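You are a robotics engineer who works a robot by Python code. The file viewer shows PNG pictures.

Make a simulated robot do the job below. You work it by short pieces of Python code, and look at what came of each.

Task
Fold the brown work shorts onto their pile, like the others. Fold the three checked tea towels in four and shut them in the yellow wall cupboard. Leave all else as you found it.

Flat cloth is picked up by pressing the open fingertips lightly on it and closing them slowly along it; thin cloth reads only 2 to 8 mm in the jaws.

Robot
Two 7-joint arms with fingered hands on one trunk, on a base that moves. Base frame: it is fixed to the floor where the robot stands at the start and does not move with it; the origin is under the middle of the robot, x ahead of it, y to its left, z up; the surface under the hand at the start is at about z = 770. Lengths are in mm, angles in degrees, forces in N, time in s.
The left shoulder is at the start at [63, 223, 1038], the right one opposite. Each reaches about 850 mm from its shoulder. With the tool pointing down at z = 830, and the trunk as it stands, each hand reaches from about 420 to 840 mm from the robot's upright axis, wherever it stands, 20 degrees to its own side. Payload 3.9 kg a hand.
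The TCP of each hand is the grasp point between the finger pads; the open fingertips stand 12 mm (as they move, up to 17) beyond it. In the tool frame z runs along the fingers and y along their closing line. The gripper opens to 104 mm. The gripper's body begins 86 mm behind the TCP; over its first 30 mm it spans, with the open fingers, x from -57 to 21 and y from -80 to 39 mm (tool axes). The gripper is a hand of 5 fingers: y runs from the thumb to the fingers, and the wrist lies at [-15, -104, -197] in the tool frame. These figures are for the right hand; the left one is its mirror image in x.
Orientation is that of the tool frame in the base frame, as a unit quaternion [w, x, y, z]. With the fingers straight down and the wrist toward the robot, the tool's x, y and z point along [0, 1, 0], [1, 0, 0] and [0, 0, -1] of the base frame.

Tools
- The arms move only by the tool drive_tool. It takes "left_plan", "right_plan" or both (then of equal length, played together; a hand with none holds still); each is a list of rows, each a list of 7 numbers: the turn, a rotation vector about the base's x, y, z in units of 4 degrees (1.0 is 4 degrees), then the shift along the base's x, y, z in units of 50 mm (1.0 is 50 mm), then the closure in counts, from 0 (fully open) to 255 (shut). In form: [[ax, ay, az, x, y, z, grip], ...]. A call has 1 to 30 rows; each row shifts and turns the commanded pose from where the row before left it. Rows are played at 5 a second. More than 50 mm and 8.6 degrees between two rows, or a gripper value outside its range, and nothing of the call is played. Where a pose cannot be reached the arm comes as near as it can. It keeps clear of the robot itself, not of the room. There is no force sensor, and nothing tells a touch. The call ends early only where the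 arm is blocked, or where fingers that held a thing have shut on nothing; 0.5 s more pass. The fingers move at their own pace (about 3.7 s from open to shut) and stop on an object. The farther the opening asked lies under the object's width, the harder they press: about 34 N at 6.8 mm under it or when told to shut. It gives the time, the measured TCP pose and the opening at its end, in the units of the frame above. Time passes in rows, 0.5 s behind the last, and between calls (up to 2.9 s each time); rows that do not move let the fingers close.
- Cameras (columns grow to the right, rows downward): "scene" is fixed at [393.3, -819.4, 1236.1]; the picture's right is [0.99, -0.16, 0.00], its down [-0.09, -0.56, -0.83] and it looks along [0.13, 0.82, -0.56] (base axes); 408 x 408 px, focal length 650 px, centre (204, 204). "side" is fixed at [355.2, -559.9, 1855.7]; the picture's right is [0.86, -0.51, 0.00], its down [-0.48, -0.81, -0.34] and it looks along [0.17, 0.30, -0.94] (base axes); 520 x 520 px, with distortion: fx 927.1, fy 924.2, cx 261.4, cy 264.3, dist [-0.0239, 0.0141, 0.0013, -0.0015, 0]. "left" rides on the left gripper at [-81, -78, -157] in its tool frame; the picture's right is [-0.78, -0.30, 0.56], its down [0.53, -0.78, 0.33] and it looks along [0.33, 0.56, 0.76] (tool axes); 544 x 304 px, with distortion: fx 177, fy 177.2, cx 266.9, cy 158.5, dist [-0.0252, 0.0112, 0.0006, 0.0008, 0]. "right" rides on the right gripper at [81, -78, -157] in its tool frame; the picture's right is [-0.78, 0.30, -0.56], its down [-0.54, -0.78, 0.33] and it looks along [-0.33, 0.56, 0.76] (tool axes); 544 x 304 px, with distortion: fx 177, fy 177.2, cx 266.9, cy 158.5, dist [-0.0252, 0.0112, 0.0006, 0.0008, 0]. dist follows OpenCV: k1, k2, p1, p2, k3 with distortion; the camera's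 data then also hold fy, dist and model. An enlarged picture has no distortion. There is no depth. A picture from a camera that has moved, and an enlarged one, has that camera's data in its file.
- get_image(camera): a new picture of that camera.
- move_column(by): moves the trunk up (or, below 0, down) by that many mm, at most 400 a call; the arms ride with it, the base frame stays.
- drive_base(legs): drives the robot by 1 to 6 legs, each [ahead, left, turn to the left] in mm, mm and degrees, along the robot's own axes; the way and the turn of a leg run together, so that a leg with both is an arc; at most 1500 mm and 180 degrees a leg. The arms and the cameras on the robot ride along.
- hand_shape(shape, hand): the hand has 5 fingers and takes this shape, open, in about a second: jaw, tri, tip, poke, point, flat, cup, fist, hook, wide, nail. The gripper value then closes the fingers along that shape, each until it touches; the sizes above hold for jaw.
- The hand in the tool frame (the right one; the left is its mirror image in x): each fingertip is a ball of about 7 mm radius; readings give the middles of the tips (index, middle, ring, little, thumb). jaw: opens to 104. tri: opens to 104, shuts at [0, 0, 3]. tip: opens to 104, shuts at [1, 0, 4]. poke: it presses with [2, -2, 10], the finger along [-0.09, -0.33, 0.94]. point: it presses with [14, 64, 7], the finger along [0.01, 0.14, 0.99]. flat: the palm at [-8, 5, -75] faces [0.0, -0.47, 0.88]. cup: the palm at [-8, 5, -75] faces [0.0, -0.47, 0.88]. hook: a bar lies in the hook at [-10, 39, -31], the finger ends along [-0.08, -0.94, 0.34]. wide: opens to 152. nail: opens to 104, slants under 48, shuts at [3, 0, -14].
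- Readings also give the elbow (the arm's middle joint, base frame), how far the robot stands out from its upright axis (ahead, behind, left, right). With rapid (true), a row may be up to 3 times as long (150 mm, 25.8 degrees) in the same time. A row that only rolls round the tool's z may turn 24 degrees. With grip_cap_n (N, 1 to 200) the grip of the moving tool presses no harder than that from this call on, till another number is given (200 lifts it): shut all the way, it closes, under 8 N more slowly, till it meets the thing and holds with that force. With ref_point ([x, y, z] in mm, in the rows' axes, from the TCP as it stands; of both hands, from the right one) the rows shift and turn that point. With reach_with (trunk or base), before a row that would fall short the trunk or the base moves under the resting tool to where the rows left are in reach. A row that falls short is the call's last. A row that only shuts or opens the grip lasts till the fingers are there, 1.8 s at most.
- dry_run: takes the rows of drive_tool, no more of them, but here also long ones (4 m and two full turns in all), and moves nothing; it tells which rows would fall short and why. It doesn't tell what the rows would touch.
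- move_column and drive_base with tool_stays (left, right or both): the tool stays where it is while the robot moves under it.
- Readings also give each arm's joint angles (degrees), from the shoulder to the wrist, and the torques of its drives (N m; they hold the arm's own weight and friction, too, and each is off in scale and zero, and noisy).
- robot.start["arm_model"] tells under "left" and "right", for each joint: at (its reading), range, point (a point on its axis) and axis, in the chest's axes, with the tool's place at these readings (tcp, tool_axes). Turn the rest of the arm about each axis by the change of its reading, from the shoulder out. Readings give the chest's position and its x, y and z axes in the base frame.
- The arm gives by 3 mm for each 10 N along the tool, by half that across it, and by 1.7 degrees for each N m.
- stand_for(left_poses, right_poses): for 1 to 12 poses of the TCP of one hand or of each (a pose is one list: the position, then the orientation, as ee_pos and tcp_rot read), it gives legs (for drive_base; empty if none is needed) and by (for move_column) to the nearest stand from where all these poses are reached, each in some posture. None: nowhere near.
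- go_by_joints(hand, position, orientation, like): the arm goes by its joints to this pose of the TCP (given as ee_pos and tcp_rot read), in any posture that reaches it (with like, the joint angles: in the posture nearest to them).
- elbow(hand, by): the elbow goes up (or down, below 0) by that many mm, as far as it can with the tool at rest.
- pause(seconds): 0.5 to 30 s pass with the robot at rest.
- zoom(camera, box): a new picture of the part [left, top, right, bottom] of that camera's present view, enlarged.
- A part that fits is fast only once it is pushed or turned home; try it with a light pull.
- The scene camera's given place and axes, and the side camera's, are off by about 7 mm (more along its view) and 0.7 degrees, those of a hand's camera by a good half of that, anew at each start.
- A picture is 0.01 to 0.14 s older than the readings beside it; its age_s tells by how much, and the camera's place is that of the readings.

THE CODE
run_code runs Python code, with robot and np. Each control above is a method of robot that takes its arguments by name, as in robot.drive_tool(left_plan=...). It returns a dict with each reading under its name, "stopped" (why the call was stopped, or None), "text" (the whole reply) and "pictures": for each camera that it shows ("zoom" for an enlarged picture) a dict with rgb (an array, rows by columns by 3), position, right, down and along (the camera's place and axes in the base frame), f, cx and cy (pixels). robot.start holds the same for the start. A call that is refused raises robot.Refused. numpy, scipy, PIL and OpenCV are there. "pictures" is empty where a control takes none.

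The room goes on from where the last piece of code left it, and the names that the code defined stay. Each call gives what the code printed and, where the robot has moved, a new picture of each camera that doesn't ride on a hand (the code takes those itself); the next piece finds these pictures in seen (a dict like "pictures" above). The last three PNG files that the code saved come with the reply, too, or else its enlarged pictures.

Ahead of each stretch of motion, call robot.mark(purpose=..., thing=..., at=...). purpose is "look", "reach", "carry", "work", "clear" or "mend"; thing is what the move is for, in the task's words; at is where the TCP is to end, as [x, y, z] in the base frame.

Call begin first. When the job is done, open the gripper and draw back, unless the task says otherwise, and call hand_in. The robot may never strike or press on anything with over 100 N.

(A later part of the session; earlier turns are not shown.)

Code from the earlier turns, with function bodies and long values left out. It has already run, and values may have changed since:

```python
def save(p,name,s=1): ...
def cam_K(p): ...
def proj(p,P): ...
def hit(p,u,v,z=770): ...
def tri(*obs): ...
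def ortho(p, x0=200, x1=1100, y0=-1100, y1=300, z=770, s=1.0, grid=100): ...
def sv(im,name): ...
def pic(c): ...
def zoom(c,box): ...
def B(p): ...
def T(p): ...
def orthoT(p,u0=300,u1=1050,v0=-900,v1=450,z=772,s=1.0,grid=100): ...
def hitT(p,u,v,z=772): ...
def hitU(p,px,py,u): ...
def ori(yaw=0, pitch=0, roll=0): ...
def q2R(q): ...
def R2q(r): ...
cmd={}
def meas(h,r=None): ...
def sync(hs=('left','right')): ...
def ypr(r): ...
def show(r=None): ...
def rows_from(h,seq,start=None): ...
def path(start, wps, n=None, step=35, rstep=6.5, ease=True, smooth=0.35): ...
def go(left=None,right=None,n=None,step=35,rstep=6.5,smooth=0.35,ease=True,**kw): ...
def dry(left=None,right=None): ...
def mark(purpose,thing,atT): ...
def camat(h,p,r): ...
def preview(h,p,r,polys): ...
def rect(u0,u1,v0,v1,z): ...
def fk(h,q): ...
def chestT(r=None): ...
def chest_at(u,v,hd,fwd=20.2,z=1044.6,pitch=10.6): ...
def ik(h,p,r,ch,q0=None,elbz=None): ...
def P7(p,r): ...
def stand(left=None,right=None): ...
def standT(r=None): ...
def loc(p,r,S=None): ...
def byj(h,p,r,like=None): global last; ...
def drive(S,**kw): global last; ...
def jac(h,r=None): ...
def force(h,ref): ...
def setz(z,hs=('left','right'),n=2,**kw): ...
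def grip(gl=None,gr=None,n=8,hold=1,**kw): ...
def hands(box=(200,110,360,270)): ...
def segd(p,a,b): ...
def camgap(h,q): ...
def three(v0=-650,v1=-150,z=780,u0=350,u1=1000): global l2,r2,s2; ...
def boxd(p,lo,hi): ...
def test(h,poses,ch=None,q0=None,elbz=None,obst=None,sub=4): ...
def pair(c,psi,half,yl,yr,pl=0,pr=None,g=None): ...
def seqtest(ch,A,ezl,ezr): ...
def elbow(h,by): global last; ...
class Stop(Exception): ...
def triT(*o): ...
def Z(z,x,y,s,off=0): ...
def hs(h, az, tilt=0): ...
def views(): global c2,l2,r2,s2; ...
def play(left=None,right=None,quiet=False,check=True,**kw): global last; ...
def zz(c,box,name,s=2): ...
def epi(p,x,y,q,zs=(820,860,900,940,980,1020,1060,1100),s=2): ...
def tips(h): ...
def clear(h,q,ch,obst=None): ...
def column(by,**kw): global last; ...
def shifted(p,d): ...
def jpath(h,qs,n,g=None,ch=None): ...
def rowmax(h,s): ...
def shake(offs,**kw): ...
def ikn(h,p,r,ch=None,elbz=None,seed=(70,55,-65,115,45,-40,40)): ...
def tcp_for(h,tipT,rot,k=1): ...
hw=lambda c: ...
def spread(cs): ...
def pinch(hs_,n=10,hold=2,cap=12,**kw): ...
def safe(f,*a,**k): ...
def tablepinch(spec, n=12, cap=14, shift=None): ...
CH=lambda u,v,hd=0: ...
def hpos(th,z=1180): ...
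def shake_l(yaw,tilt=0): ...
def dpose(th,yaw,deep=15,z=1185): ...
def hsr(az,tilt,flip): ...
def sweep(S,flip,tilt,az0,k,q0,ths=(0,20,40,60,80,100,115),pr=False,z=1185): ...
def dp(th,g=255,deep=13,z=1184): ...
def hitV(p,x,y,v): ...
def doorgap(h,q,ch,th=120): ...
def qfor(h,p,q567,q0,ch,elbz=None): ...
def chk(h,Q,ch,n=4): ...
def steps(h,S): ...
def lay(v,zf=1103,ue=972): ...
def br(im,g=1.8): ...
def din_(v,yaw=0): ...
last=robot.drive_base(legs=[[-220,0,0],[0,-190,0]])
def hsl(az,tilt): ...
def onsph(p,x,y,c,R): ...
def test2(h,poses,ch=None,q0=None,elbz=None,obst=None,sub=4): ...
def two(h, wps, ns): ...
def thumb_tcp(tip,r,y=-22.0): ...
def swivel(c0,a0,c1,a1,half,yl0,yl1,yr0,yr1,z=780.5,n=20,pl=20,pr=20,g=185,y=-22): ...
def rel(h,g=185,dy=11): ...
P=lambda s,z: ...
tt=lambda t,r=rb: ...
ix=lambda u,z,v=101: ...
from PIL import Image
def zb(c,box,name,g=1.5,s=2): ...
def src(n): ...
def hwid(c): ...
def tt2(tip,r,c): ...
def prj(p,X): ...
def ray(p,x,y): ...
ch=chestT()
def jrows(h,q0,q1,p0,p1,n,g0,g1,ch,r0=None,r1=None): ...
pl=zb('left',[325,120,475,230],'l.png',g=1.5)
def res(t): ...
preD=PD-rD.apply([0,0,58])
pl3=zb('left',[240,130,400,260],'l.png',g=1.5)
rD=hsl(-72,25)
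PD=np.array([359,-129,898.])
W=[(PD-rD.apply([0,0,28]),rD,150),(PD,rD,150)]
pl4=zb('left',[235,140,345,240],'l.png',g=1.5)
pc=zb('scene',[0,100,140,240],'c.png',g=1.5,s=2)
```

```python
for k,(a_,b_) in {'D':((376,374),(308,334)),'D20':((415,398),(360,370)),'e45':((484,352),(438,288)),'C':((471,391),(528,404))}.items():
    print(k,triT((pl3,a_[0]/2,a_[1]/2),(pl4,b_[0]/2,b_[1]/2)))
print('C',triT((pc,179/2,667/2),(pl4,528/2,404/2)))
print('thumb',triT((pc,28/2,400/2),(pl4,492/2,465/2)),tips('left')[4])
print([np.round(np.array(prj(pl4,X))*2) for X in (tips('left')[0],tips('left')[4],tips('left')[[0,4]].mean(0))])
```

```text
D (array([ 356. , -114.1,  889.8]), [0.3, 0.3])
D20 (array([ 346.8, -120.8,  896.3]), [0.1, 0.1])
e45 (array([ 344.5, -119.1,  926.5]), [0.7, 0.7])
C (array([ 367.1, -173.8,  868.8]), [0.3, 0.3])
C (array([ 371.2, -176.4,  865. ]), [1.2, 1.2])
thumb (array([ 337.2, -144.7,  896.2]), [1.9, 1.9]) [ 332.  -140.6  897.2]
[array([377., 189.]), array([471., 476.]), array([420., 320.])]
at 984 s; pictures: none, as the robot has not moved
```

```python
p0=cmd['left'][0]; p1=np.array([356,-127,903.])
seq=[(p0+(p1-p0)*min(1,i/3),rD,150+105*i/6) for i in range(1,7)]; seq+=[seq[-1]]*3
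safe(play,left=seq,grip_cap_n=14); cmd['left']=seq[-1]
pl5=zb('left',[245,150,325,225],'l.png',g=1.5)
print(tips('left')[[0,4]])
```

```text
t 987.5 stopped: None
  left [ 355.9 -126.9  903. ] ypr [ 18.1   0.1 -65. ] w 0.0 err [-0.1  0.1  0. ] elb [-21.8 201.9 878. ] q [  6.7  20.1 -32.8 120.2   8.1 -42.5  87.2]
  right [ 399.9 -136.4 1274.8] ypr [88.3 30.  -0.2] w 0.0 err [-0.1 -1.4 -0.2] elb [ 224.8 -494.  1221. ] q [ 96.2  29.5 -56.9  77.1 -54.5  69.9 145.1]
  base [ -85.5 -122.4] 0.1 chest [-105.1 -124.  1187.8] trunk [-303.0, 89.0]
[[ 360.8 -130.6  904.1]
 [ 350.9 -129.4  897.5]]
at 988 s; pictures: scene, side, l.png
```

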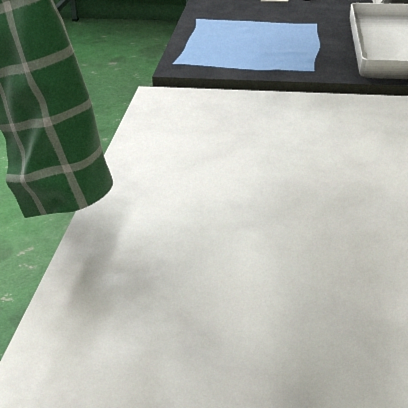

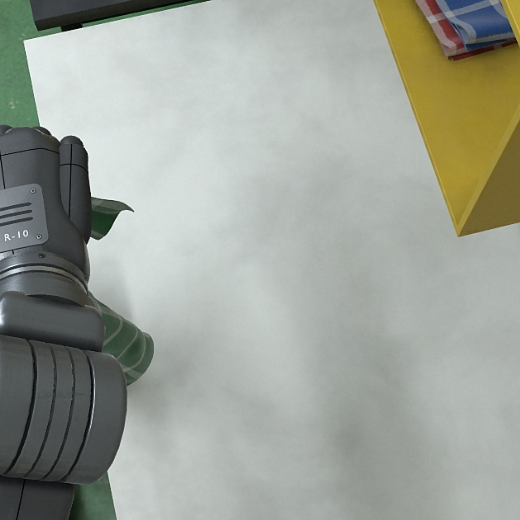

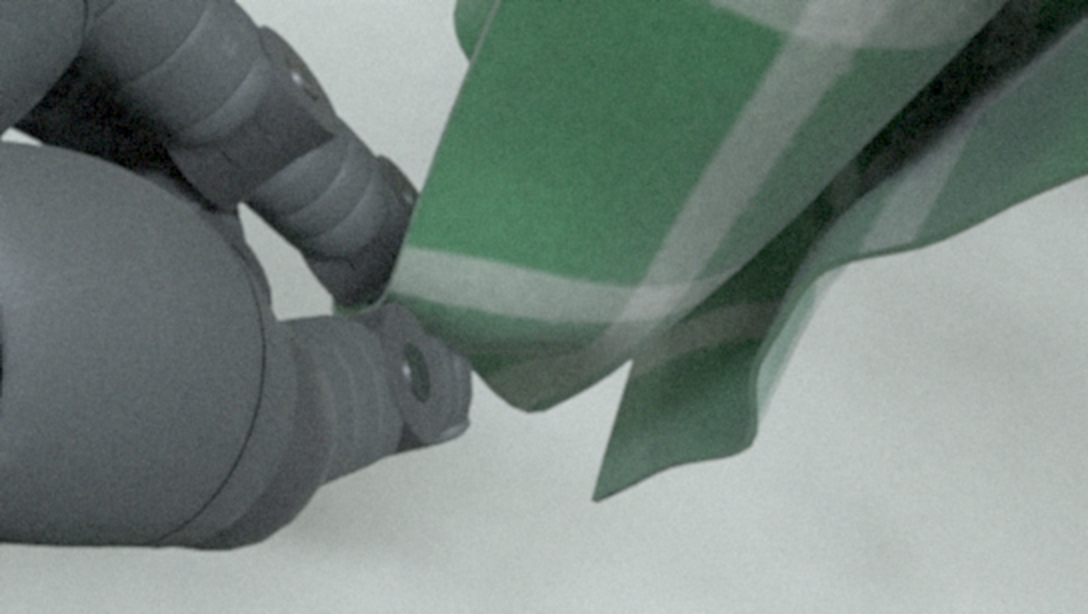

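```python
Lw=[((340,5,1015),ori(-15,5,-40),255),((365,-20,1200),ori(-12,18,-8),255),((390,-85,1365),ori(-15,30,0),255)]
Rw=[((392,-285,1190),ori(80,32),255),((392,-330,1090),ori(72,34),255),((395,-200,1010),ori(78,35),255)]
SL=two('left',Lw,[8,8,8]); SR=two('right',Rw,[8,8,8])
print([round(np.linalg.norm(a_[0]-b_[0])) for a_,b_ in zip(SL,SR)],steps('left',SL),steps('right',SR))
test2('left',SL[3::4]); qr=test2('right',SR[3::4])
print(robot.dry_run(left_plan=rows_from('left',SL),right_plan=rows_from('right',SR))['text'])
for az in (90,110,130):
    rG=hsr(az,22,1); pG=np.array([385,-125,990])-rG.apply([0,0,90])
    qG,e,pts=ik('right',pG,rG,ch,[11,60,-23,109,105,-27,24],elbz=1070); print(az,pG.round(),qG.round(),round(e,1),pts[3].round(),rG.as_matrix().round(2).T.tolist())
```

```text
[360, 347, 334, 324, 317, 313, 316, 324, 328, 323, 310, 304, 306, 314, 318, 317, 312, 312, 317, 325, 336, 347, 360, 373] (np.float64(5.9), np.float64(31.7)) (np.float64(1.4), np.float64(23.9))
   l [350. -80. 943.] e 0.0 q [ 18.  37. -34. 126.  29. -48.  80.] elb [ 27. 287. 932.] cam 107 cup/table [378 125] door 268
   l [343. -15. 999.] e 0.0 q [ 34.  54. -33. 126.  63. -53.  59.] elb [  57.  358. 1023.] cam 107 cup/table [353 179] door 189
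   l [ 352.   -8. 1108.] e 0.0 q [ 61.  48. -36. 129.  62. -80.  61.] elb [ 139.  336. 1084.] cam 107 cup/table [352 267] door 195
   l [ 369.  -30. 1224.] e 0.0 q [  88.   34.  -45.  122.   57. -101.   60.] elb [ 214.  274. 1180.] cam 107 cup/table [359 291] door 131
   l [ 381.  -62. 1306.] e 0.0 q [  99.   26.  -46.  112.   54. -102.   55.] elb [ 231.  231. 1239.] cam 107 cup/table [356 351] door 128
   l [ 390.  -85. 1365.] e 0.0 q [ 107.   21.  -48.  103.   52. -101.   51.] elb [ 232.  202. 1280.] cam 107 cup/table [357 406] door 136
   r [ 397. -188. 1245.] e 0.0 q [ 91.  39. -55.  84. -53.  69. 143.] elb [ 199. -538. 1194.] cam 100 cup/table [275 309] door 394
   r [ 393. -263. 1202.] e 0.0 q [ 82.  51. -52.  90. -50.  68. 138.] elb [ 152. -589. 1164.] cam 98 cup/table [290 279] door 448
   r [ 392. -308. 1140.] e 0.0 q [ 71.  60. -50.  94. -48.  62. 130.] elb [ 104. -621. 1138.] cam 98 cup/table [321 253] door 508
   r [ 392. -310. 1079.] e 0.0 q [ 62.  63. -51.  98. -48.  54. 124.] elb [  81. -629. 1117.] cam 99 cup/table [342 232] door 539
   r [ 394. -246. 1038.] e 0.0 q [ 60.  55. -55.  99. -53.  48. 124.] elb [ 110. -605. 1092.] cam 101 cup/table [316 207] door 487
   r [ 395. -200. 1010.] e 0.0 q [ 59.  49. -58.  98. -56.  45. 123.] elb [ 131. -582. 1074.] cam 104 cup/table [299 189] door 449
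every row is in reach
left fingertips at the last pose, as now bent (base frame): [[355.0, -194.0, 1364.0], [329.0, -165.0, 1414.0], [333.0, -149.0, 1420.0], [336.0, -136.0, 1424.0], [351.0, -183.0, 1360.0]]
right fingertips at the last pose, as now bent (base frame): [[323.0, -298.0, 1008.0], [315.0, -337.0, 1056.0], [327.0, -349.0, 1062.0], [335.0, -359.0, 1065.0], [325.0, -306.0, 1003.0]]
90 [ 385. -208. 1024.] [ 48.  59. -56. 116.  71. -22.  74.] 0.0 [  73. -617. 1068.] [[0.0, 0.37, 0.93], [1.0, -0.0, 0.0], [0.0, 0.93, -0.37]]
110 [ 414. -203. 1024.] [ 57.  49. -59.  93. 125. -40.  16.] 0.0 [ 126. -582. 1068.] [[-0.13, 0.35, 0.93], [0.94, 0.34, 0.0], [-0.32, 0.87, -0.37]]
130 [ 439. -189. 1024.] [ 65.  31. -57.  63. 131. -71.  -2.] 0.0 [ 195. -502. 1068.] [[-0.24, 0.29, 0.93], [0.77, 0.64, 0.0], [-0.6, 0.71, -0.37]]
at 989 s; pictures: scene, side
```

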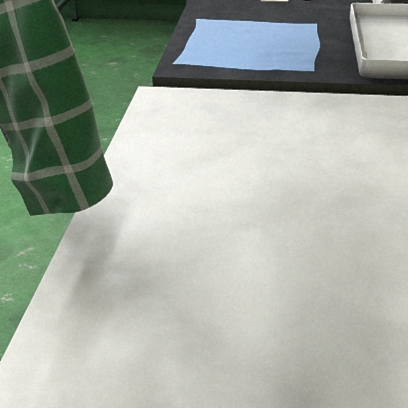

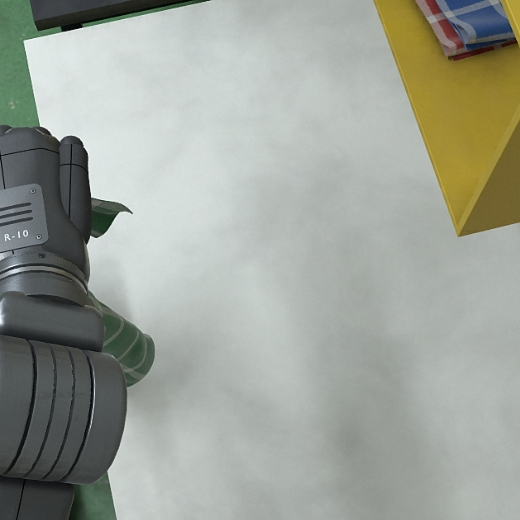

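```python
Lw=[((340,5,1015),ori(-15,7,-40),255),((365,-10,1200),ori(-14,24,-8),255),((390,-85,1365),ori(-18,36,0),255)]
Rw=[((392,-295,1190),ori(80,32),255),((392,-345,1090),ori(72,34),255),((395,-200,1010),ori(78,35),255)]
SL=two('left',Lw,[8,8,8]); SR=two('right',Rw,[8,8,8])
print(max(round(np.linalg.norm(a_[0]-b_[0])) for a_,b_ in zip(SL,SR)),steps('left',SL))
mark('mend','green tea towel: hang it from the left corner',(390,-85,1365))
safe(play,left=SL,right=SR)
def full(c,name,g=1.4):
    p=pic(c); a=Image.fromarray(np.asarray(br(p['rgb'],g)).astype(np.uint8)); a.resize((a.size[0]*2,a.size[1]*2),Image.LANCZOS).save(name); return p
plf=full('left','lf.png'); prf=full('right','rf.png'); pcf=full('scene','cf.png')
```

```text
373 (np.float64(6.1), np.float64(31.5))
t 994.5 stopped: None
  left [ 390.5  -85.5 1364.8] ypr [-17.9  35.8  -0. ] w 0.0 err [ 0.5 -0.5 -0.2] elb [ 231.   216.6 1263. ] q [103.4  23.5 -46.2 108.6  49.5 -96.1  50.3]
  right [ 394.5 -201.3 1010.5] ypr [77.7 34.9  0.1] w 0.0 err [-0.5 -1.3  0.5] elb [ 130.3 -584.8 1077. ] q [ 59.8  49.4 -58.9  98.6 -56.4  44.  123.9]
  base [ -85.5 -122.4] 0.1 chest [-104.6 -124.6 1188.2] trunk [-303.0, 89.0]
at 995 s; pictures: scene, side, lf.png, rf.png, cf.png
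```

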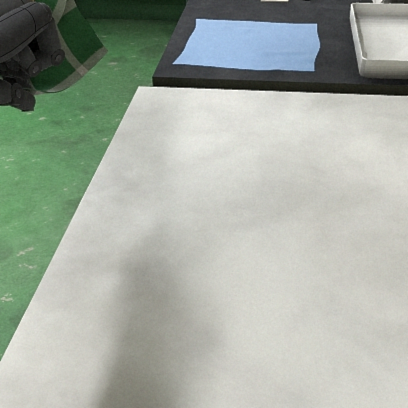

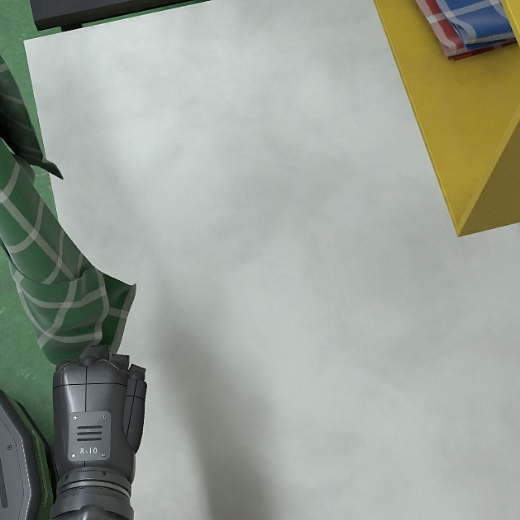

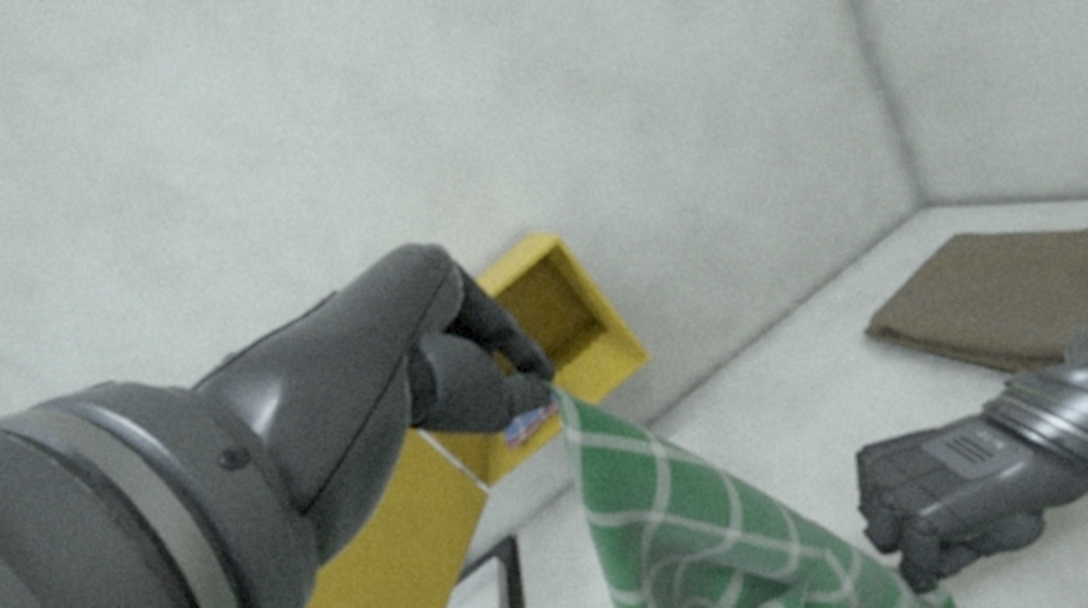

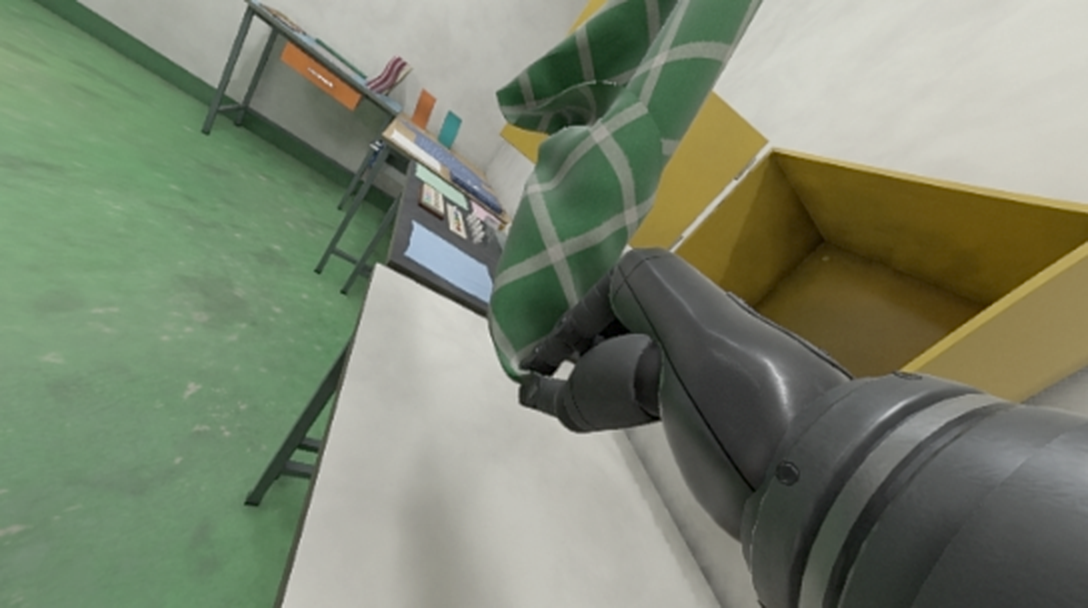

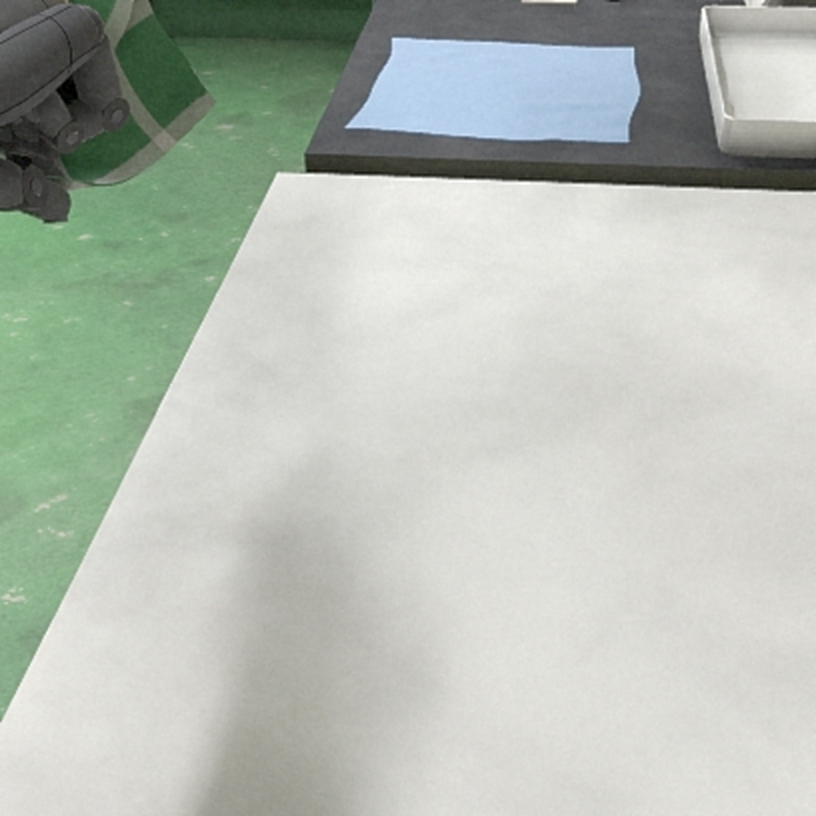

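```python
mark('clear','green tea towel',(398,-290,1015))
p,r,_=cmd['right']
S=[(p+np.array([0,14,-3.])*min(1,i/4),r,255-105*min(1,i/5)) for i in range(1,6)]
S+=path(S[-1],[((398,-290,1015),ori(76,35),150)],6)
safe(play,right=S)
rG=hsr(100,22,1); pG=np.array([400,-275,1030.])
qG,e,pts=ik('right',pG,rG,ch,[50,58,-57,105,100,-30,45],elbz=1080); print(qG.round(),e,pts[3])
chk('right',[np.array(last['right_joint angles']),qG],ch,8)
prf=full('right','rf.png'); pcf=full('scene','cf.png')
```

```text
t 999.5 stopped: None
  left [ 390.4  -85.6 1365.1] ypr [-17.9  36.1   0.1] w 0.0 err [ 0.4 -0.6  0.1] elb [ 230.5  218.5 1265. ] q [103.8  24.  -46.9 108.8  49.8 -95.5  50.7]
  right [ 398.5 -288.7 1013.8] ypr [76.3 35.2 -0. ] w 42.8 err [ 0.5  1.3 -1.2] elb [  92.7 -613.3 1083. ] q [ 54.6  57.1 -51.1  94.2 -47.8  53.2 114.3]
  base [ -85.5 -122.4] 0.1 chest [-104.8 -124.9 1188.7] trunk [-303.0, 89.0]
[ 48.  61. -51. 101. 124. -35.  20.] 0.0011477447011293714 [  64.9 -625.3 1079.4]
[ 416. -268. 1078.] [ 54.  58. -51.  95. -26.  42. 103.] elb [  89. -614. 1082.] 500 (290, 197) 104
[ 446. -278. 1125.] [ 53.  58. -51.  96.  -5.  31.  91.] elb [  85. -616. 1081.] 497 (286, 196) 107
[ 480. -302. 1144.] [ 52.  59. -51.  97.  16.  20.  79.] elb [  82. -617. 1081.] 504 (287, 196) 107
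[ 507. -326. 1131.] [ 51.  59. -51.  98.  38.   9.  67.] elb [  79. -619. 1080.] 515 (289, 195) 107
[ 515. -337. 1096.] [ 51.  60. -51.  99.  59.  -2.  55.] elb [  75. -621. 1080.] 521 (291, 195) 107
[ 498. -328. 1055.] [ 50.  60. -51. 100.  81. -13.  44.] elb [  72. -622. 1080.] 520 (291, 195) 107
[ 457. -304. 1029.] [ 49.  61. -51. 101. 102. -24.  32.] elb [  68. -624. 1080.] 517 (295, 195) 107
[ 400. -275. 1030.] [ 48.  61. -51. 101. 124. -35.  20.] elb [  65. -625. 1079.] 517 (304, 194) 107
at 1000 s; pictures: scene, side, rf.png, cf.png
```

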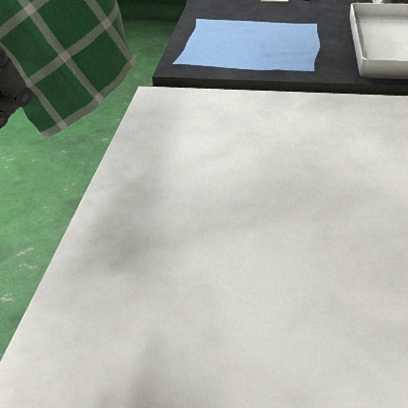

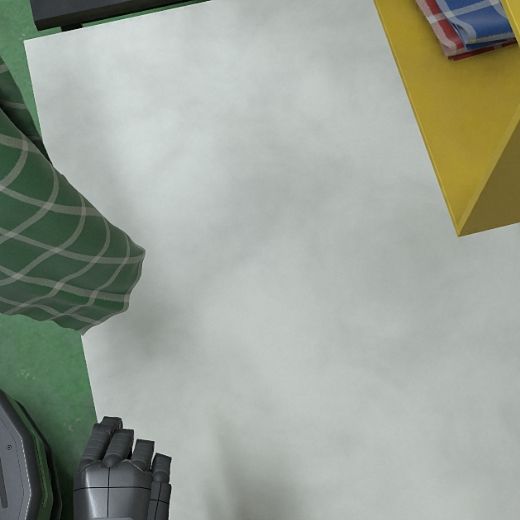

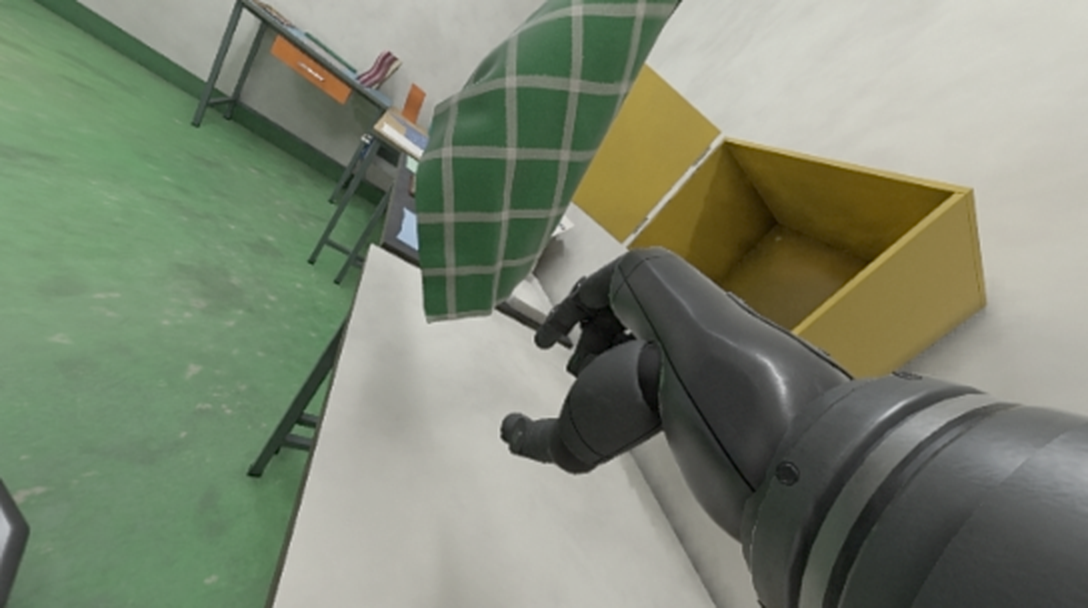

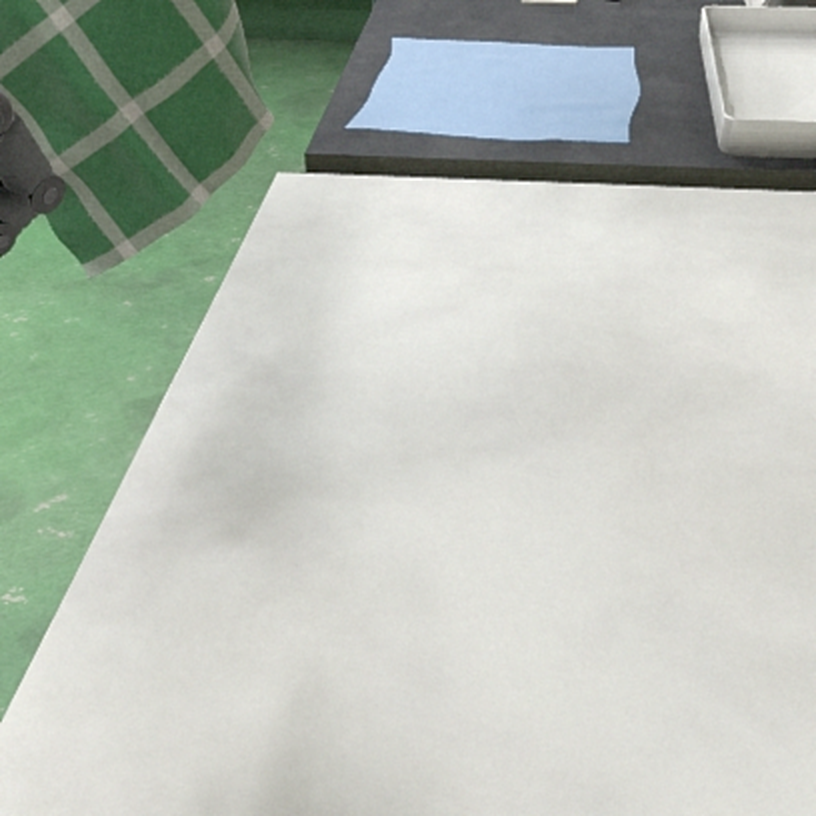

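```python
ps=zb('side',[0,40,200,360],'s.png',g=1.6)
plf=full('left','lf.png'); pr=zb('right',[190,0,350,175],'z.png',g=1.6)
```

```text
at 1003 s; pictures: s.png, lf.png, z.png
```

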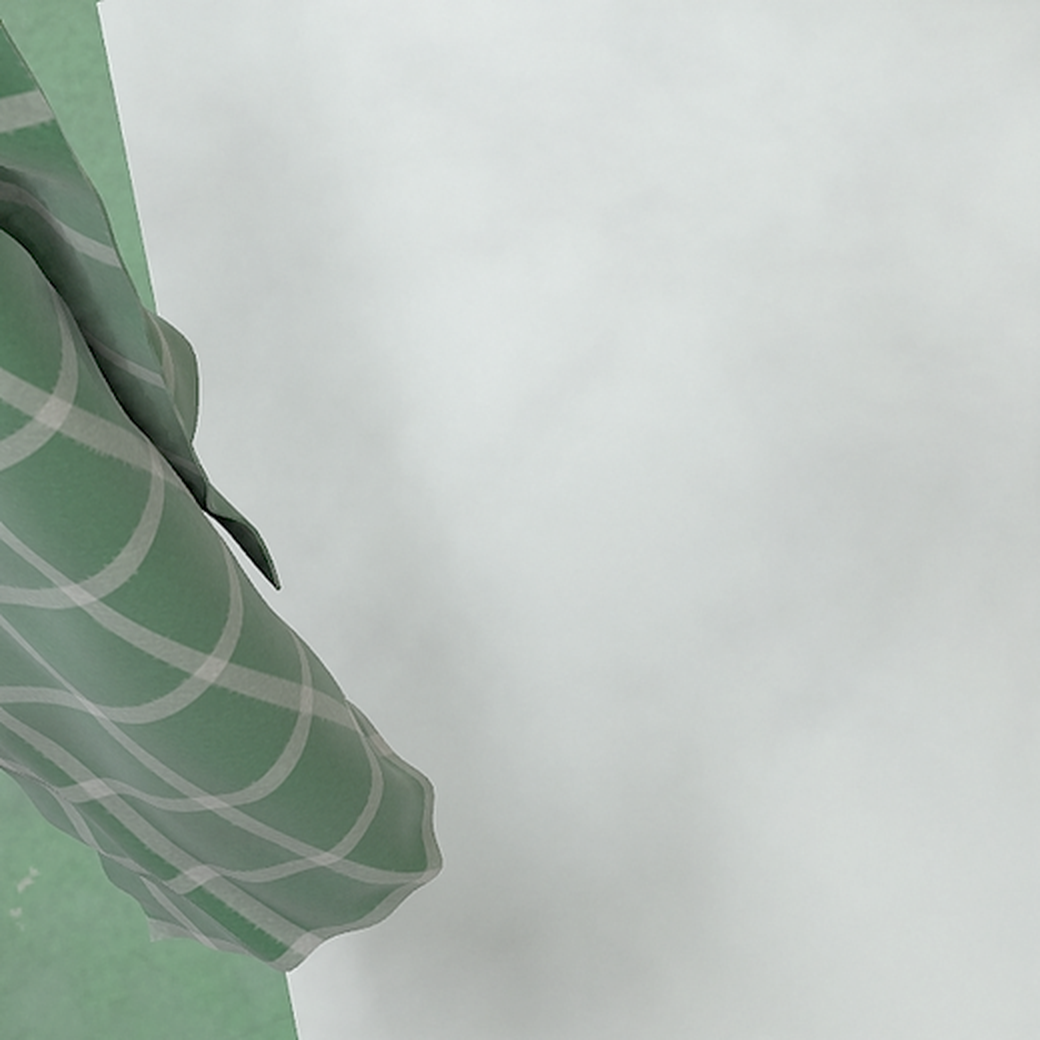

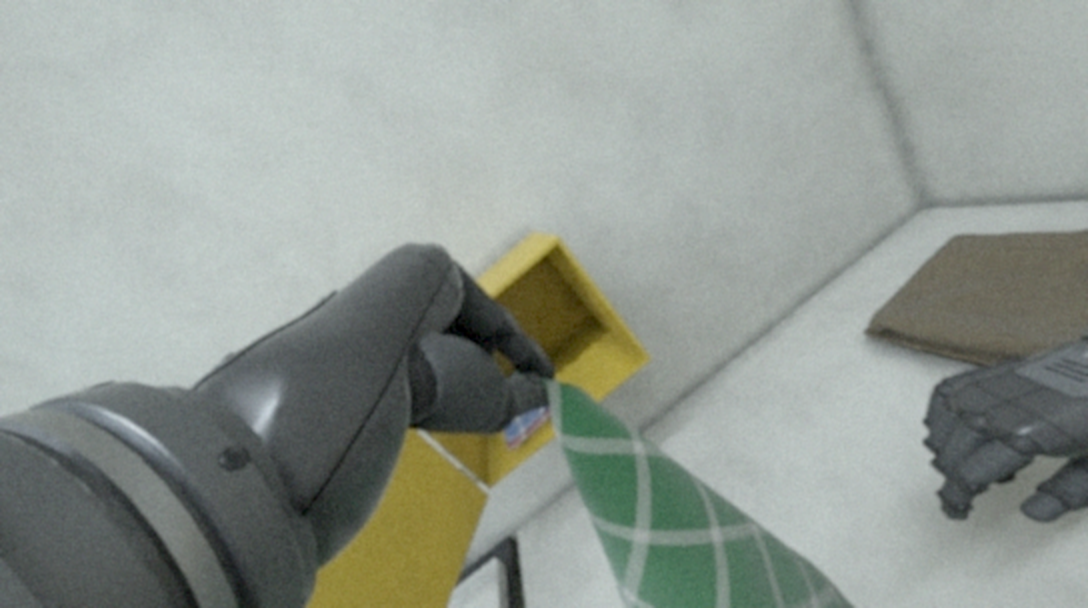

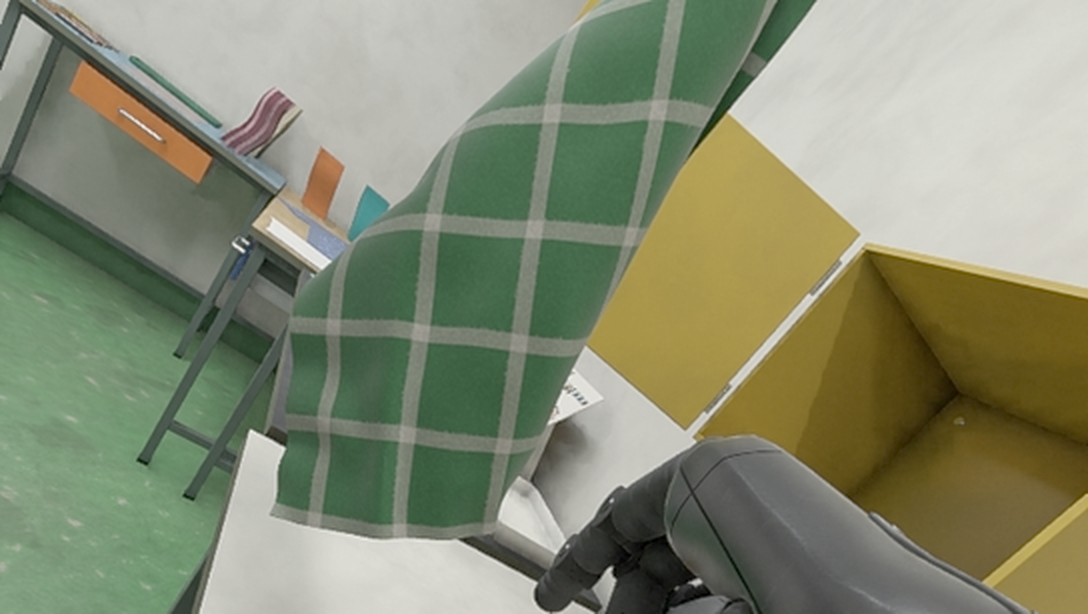

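```python
for tgt in (((400,-20,1330),ori(45,45),255),((400,10,1330),ori(55,45),255),((400,-20,1330),ori(50,58),255),((420,40,1320),ori(65,50),255)):
    test2('left',[tgt],sub=6)
    print('   ',robot.dry_run(left_plan=rows_from('left',path(cmd['left'],[tgt],14)))['text'].split('\n')[0][:200])
for az,pG in ((20,(285,-90,985)),(40,(300,-120,985)),(60,(320,-150,985)),(0,(285,-40,985))):
    rG=hsr(az,22,1); pG=np.array(pG,float)
    qG,e,pts=ik('right',pG,rG,ch,[20,40,-40,125,20,-60,90],elbz=1020); print(az,pG.round(),qG.round(),round(e,1),pts[3].round(),'cam',(pG+rG.apply([81,-78,-157])).round(),'wrist',(pG+rG.apply([-15,-104,-197])).round())
print(last['stands out'])
```

```text
l [ 400.  -20. 1330.] e 0.0 q [ 146.    6. -113.   96.   69. -113.  108.] elb [ 131.  118. 1450.] cam 107 cup/table [355 435] door 144
    every row is in reach
   l [ 400.   10. 1330.] e 0.0 q [ 150.    3. -122.   92.   77. -113.  111.] elb [ 117.  100. 1461.] cam 107 cup/table [342 437] door 145
    every row is in reach
   l [ 400.  -20. 1330.] e 0.0 q [ 151.   -3. -125.   97.   70. -113.  116.] elb [ 111.   65. 1462.] cam 107 cup/table [356 435] door 144
    every row is in reach
   l [ 420.   40. 1320.] e 0.0 q [ 149.   -3. -133.   86.   79. -113.  113.] elb [ 125.   69. 1453.] cam 107 cup/table [291 436] door 144
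    every row is in reach
20 [285. -90. 985.] [-15. -21. -54. 120. -85. -71. 122.] 0.0 [-141. -213.  896.] cam [ 150.  -56. 1119.] wrist [  73.  -57. 1045.]
40 [ 300. -120.  985.] [  56.   21.  -96.  135.  -22. -113.  163.] 0.0 [ 186. -445. 1005.] cam [ 162. -134. 1119.] wrist [  89. -161. 1045.]
60 [ 320. -150.  985.] [ 47.  45. -80. 139. -16. -71. 152.] 0.0 [ 111. -562. 1018.] cam [ 195. -211. 1119.] wrist [ 136. -261. 1045.]
0 [285. -40. 985.] [  14.  -21.  -69.   97.  -80. -113.  140.] 14.2 [   6. -211.  897.] cam [ 170.   38. 1119.] wrist [  97.   64. 1045.]
[540.0, 360.0, 420.0, 570.0]
at 1003 s; pictures: scene, side
```

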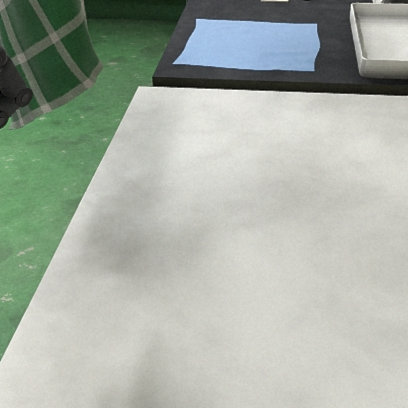

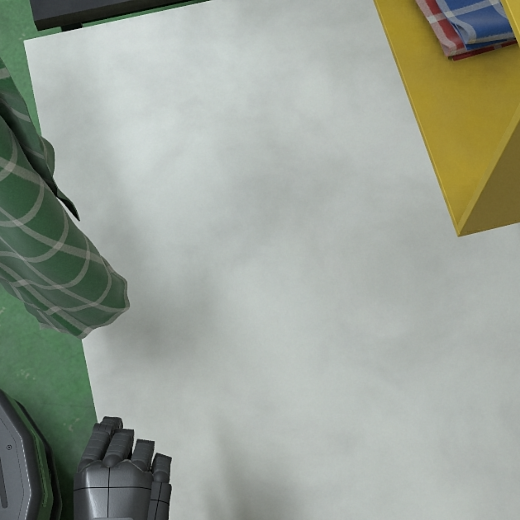

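```python
for tgt in (((550,-40,1335),ori(35,48),255),((560,-10,1330),ori(45,48),255)):
    test2('left',[tgt],sub=6)
    print('   ',robot.dry_run(left_plan=rows_from('left',path(cmd['left'],[tgt],14)))['text'].split('\n')[0][:200])
for az,pG in ((35,(410,-100,985)),(20,(410,-60,985)),(20,(500,-30,975)),(0,(500,0,975)),(60,(520,-80,975)),(-15,(500,0,975))):
    rG=hsr(az,20,1); pG=np.array(pG,float)
    qG,e,pts=ik('right',pG,rG,ch,[50,30,-70,110,0,-70,120],elbz=1020); print(az,pG.round(),qG.round(),round(e,1),pts[3].round(),'cam',(pG+rG.apply([81,-78,-157])).round(),'wrist',(pG+rG.apply([-15,-104,-197])).round())
```

```text
l [ 550.  -40. 1335.] e 0.0 q [ 107.    5.  -75.   71.   10. -106.   70.] elb [ 249.  107. 1282.] cam 107 cup/table [215 427] door 143
    every row is in reach
   l [ 560.  -10. 1330.] e 0.0 q [ 108.    2.  -78.   62.    8. -108.   72.] elb [ 248.   92. 1284.] cam 107 cup/table [197 428] door 143
    every row is in reach
35 [ 410. -100.  985.] [  60.   18.  -88.  115.  -16. -100.  165.] 0.0 [ 203. -426. 1019.] cam [ 267. -105. 1115.] wrist [ 195. -124. 1038.]
20 [410. -60. 985.] [  53.   -0.  -81.   99.  -26. -113.  160.] 0.0 [ 190. -325.  984.] cam [ 271.  -28. 1115.] wrist [ 196.  -27. 1038.]
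20 [500. -30. 975.] [ 60.  -6. -80.  76. -18. -98. 166.] 0.0 [ 209. -290. 1019.] cam [ 361.    2. 1105.] wrist [ 286.    3. 1028.]
0 [500.   0. 975.] [  60.  -21.  -77.   56.  -21. -105.  170.] 21.1 [ 190. -210. 1035.] cam [ 380.   78. 1105.] wrist [ 310.  104. 1028.]
60 [520. -80. 975.] [ 57.  24. -73.  94.  -5. -47. 147.] 0.0 [ 190. -459. 1019.] cam [ 393. -145. 1105.] wrist [ 335. -193. 1028.]
-15 [500.   0. 975.] [  60.  -21.  -75.   56.  -21. -111.  170.] 56.7 [ 191. -210. 1036.] cam [ 404.  106. 1105.] wrist [ 343.  150. 1028.]
at 1003 s; pictures: scene, side
```

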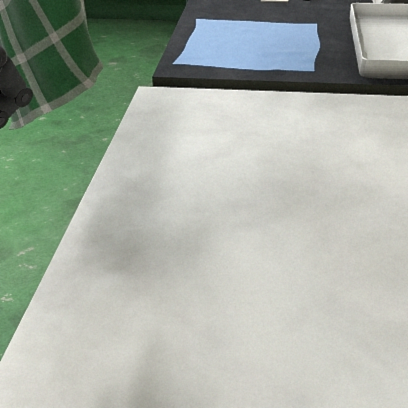

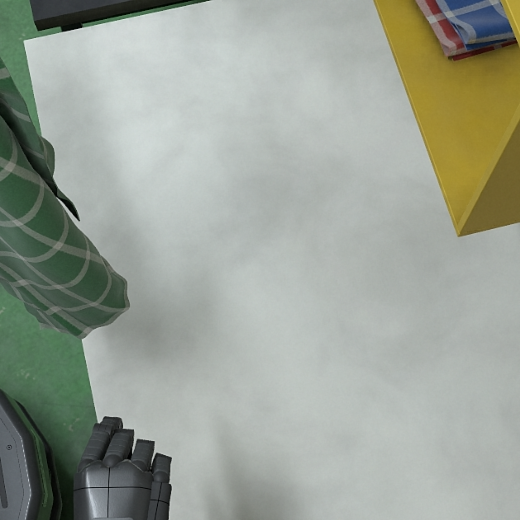

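```python
rG=hsr(55,22,1); pG=np.array([430,-200,1000.])
for ez in (1000,960):
    qG,e,pts=ik('right',pG,rG,ch,[35,35,-50,115,0,-60,110],elbz=ez); print(qG.round(),e,pts[3])
qG,e,pts=ik('right',pG,rG,ch,[35,35,-50,115,0,-60,110],elbz=990)
chk('right',[np.array(last['right_joint angles']),qG],ch,8)
for az,pp,ez in ((40,(480,-40,985),940),(25,(480,-20,985),920),(55,(490,-60,985),960),(80,(520,-100,985),990)):
    test2('right',[(pp,hsr(az,22,1),0)],q0=qG,elbz=ez)
```

```text
[ 40.  43. -56. 124.  -2. -58. 137.] 0.0005257843683132956 [  97.9 -557.1  999.2]
[ 31.  37. -44. 124.  -0. -58. 125.] 0.00023555417138332855 [  77.2 -532.1  959.8]
[ 410. -246. 1040.] [ 53.  55. -51.  98. -42.  39. 117.] elb [  95. -606. 1071.] 483 (276, 186) 106
[ 423. -218. 1064.] [ 50.  53. -52. 102. -36.  25. 119.] elb [  97. -599. 1060.] 454 (262, 175) 107
[ 435. -201. 1081.] [ 48.  51. -52. 105. -30.  12. 122.] elb [  99. -592. 1048.] 436 (252, 163) 107
[ 446. -194. 1088.] [ 46.  49. -52. 109. -25.  -2. 124.] elb [  99. -584. 1036.] 425 (248, 151) 107
[ 453. -192. 1082.] [ 44.  48. -52. 113. -19. -16. 127.] elb [  99. -577. 1024.] 421 (249, 139) 107
[ 455. -194. 1064.] [ 42.  46. -53. 116. -13. -30. 129.] elb [  98. -569. 1013.] 423 (256, 128) 107
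[ 448. -197. 1036.] [ 40.  44. -53. 120.  -7. -44. 132.] elb [  96. -560. 1001.] 432 (271, 116) 107
[ 430. -200. 1000.] [ 38.  42. -53. 124.  -1. -58. 134.] elb [  93. -552.  989.] 449 (296, 104) 107
   r [480. -40. 985.] e 0.0 q [ 41.   2. -58.  96. -27. -77. 136.] elb [ 149. -339.  940.] cam 107 cup/table [300  55] door 293
   r [480. -20. 985.] e 0.0 q [ 29. -21. -44.  84. -56. -76. 132.] elb [  85. -218.  926.] cam 107 cup/table [311  36] door 273
   r [490. -60. 985.] e 0.0 q [ 45.  14. -59. 100. -10. -60. 132.] elb [ 160. -412.  960.] cam 107 cup/table [275  75] door 306
   r [ 520. -100.  985.] e 0.0 q [ 49.  25. -51.  89.  42. -31.  85.] elb [ 165. -469.  991.] cam 107 cup/table [211 105] door 323
at 1003 s; pictures: none, as the robot has not moved
```

```python
mark('mend','green tea towel: turn its second corner to the right hand',(548,-50,1345))
safe(go,left=[((548,-50,1345),ori(40,47),255)],n=13,quiet=True)
mark('reach','green tea towel: second corner',pG)
byj('right',pG,rG,like=qG)
prf=full('right','rf.png'); pcf=full('scene','cf.png'); ps=zb('side',[60,0,300,300],'s.png',g=1.5)
```

```text
t 1009.6 stopped: None
  left [ 547.9  -49.  1344.8] ypr [40.1 46.9  0.2] w 0.0 err [-0.1  1.  -0.2] elb [ 243.3   76.5 1295. ] q [ 110.    -0.4  -75.7   62.3   10.2 -108.2   70.2]
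  right [ 430.  -199.5  999.9] ypr [-35.7  -0.6  68. ] w 42.8 err [-0.   0.5 -0.1] elb [ 105.9 -561.7 1010. ] q [ 43.7  43.9 -60.2 124.2  -2.4 -59.1 140.3]
  base [ -85.5 -122.4] 0.1 chest [-104.4 -125.2 1188.1] trunk [-303.0, 89.0]
at 1010 s; pictures: scene, side, rf.png, cf.png, s.png
```

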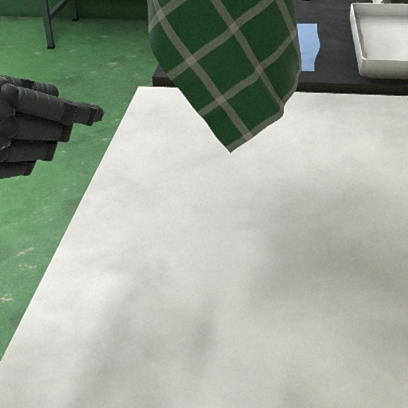

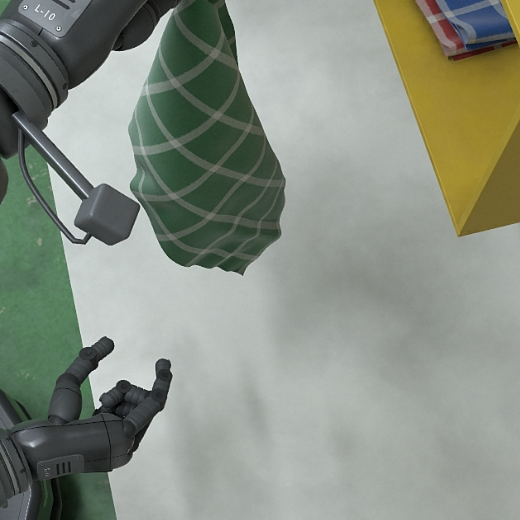

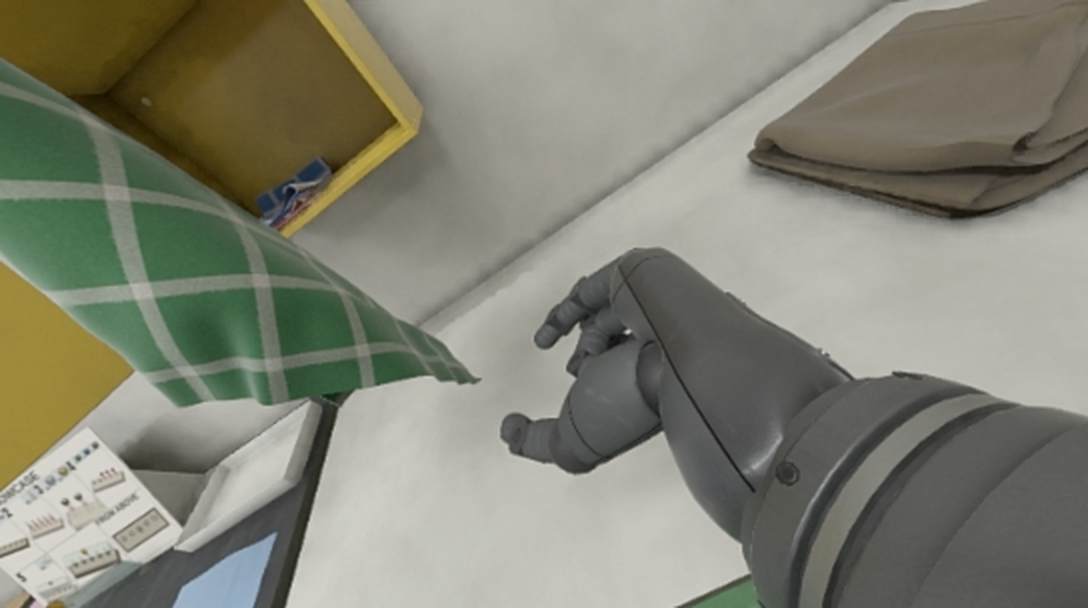

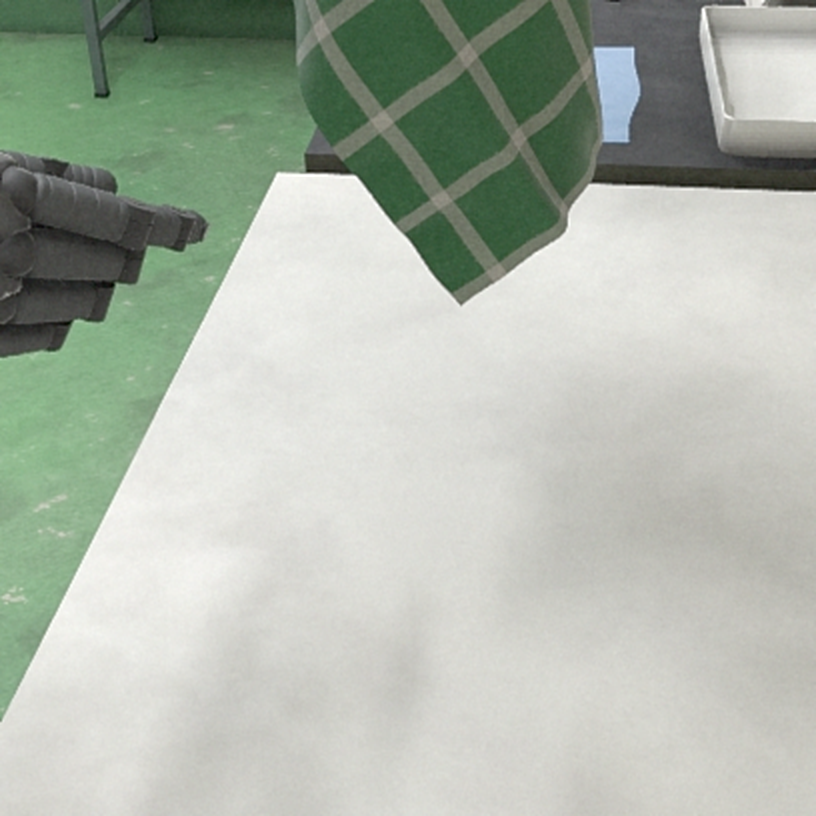

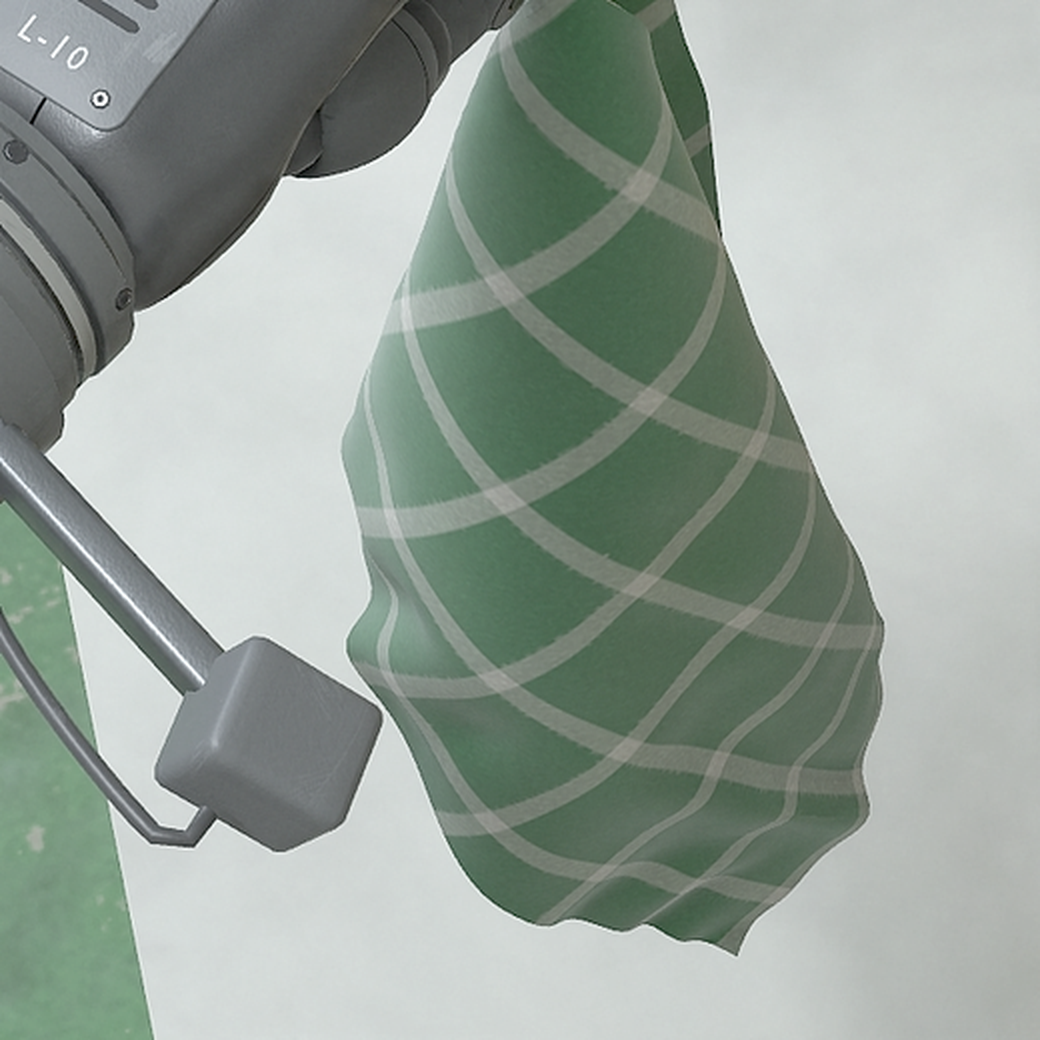

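```python
prf=zb('right',[0,20,260,240],'rf.png'); pcf=zb('scene',[120,0,330,200],'cf.png'); ps=zb('side',[60,0,330,300],'s.png',g=1.5)
```

```text
at 1010 s; pictures: rf.png, cf.png, s.png
```

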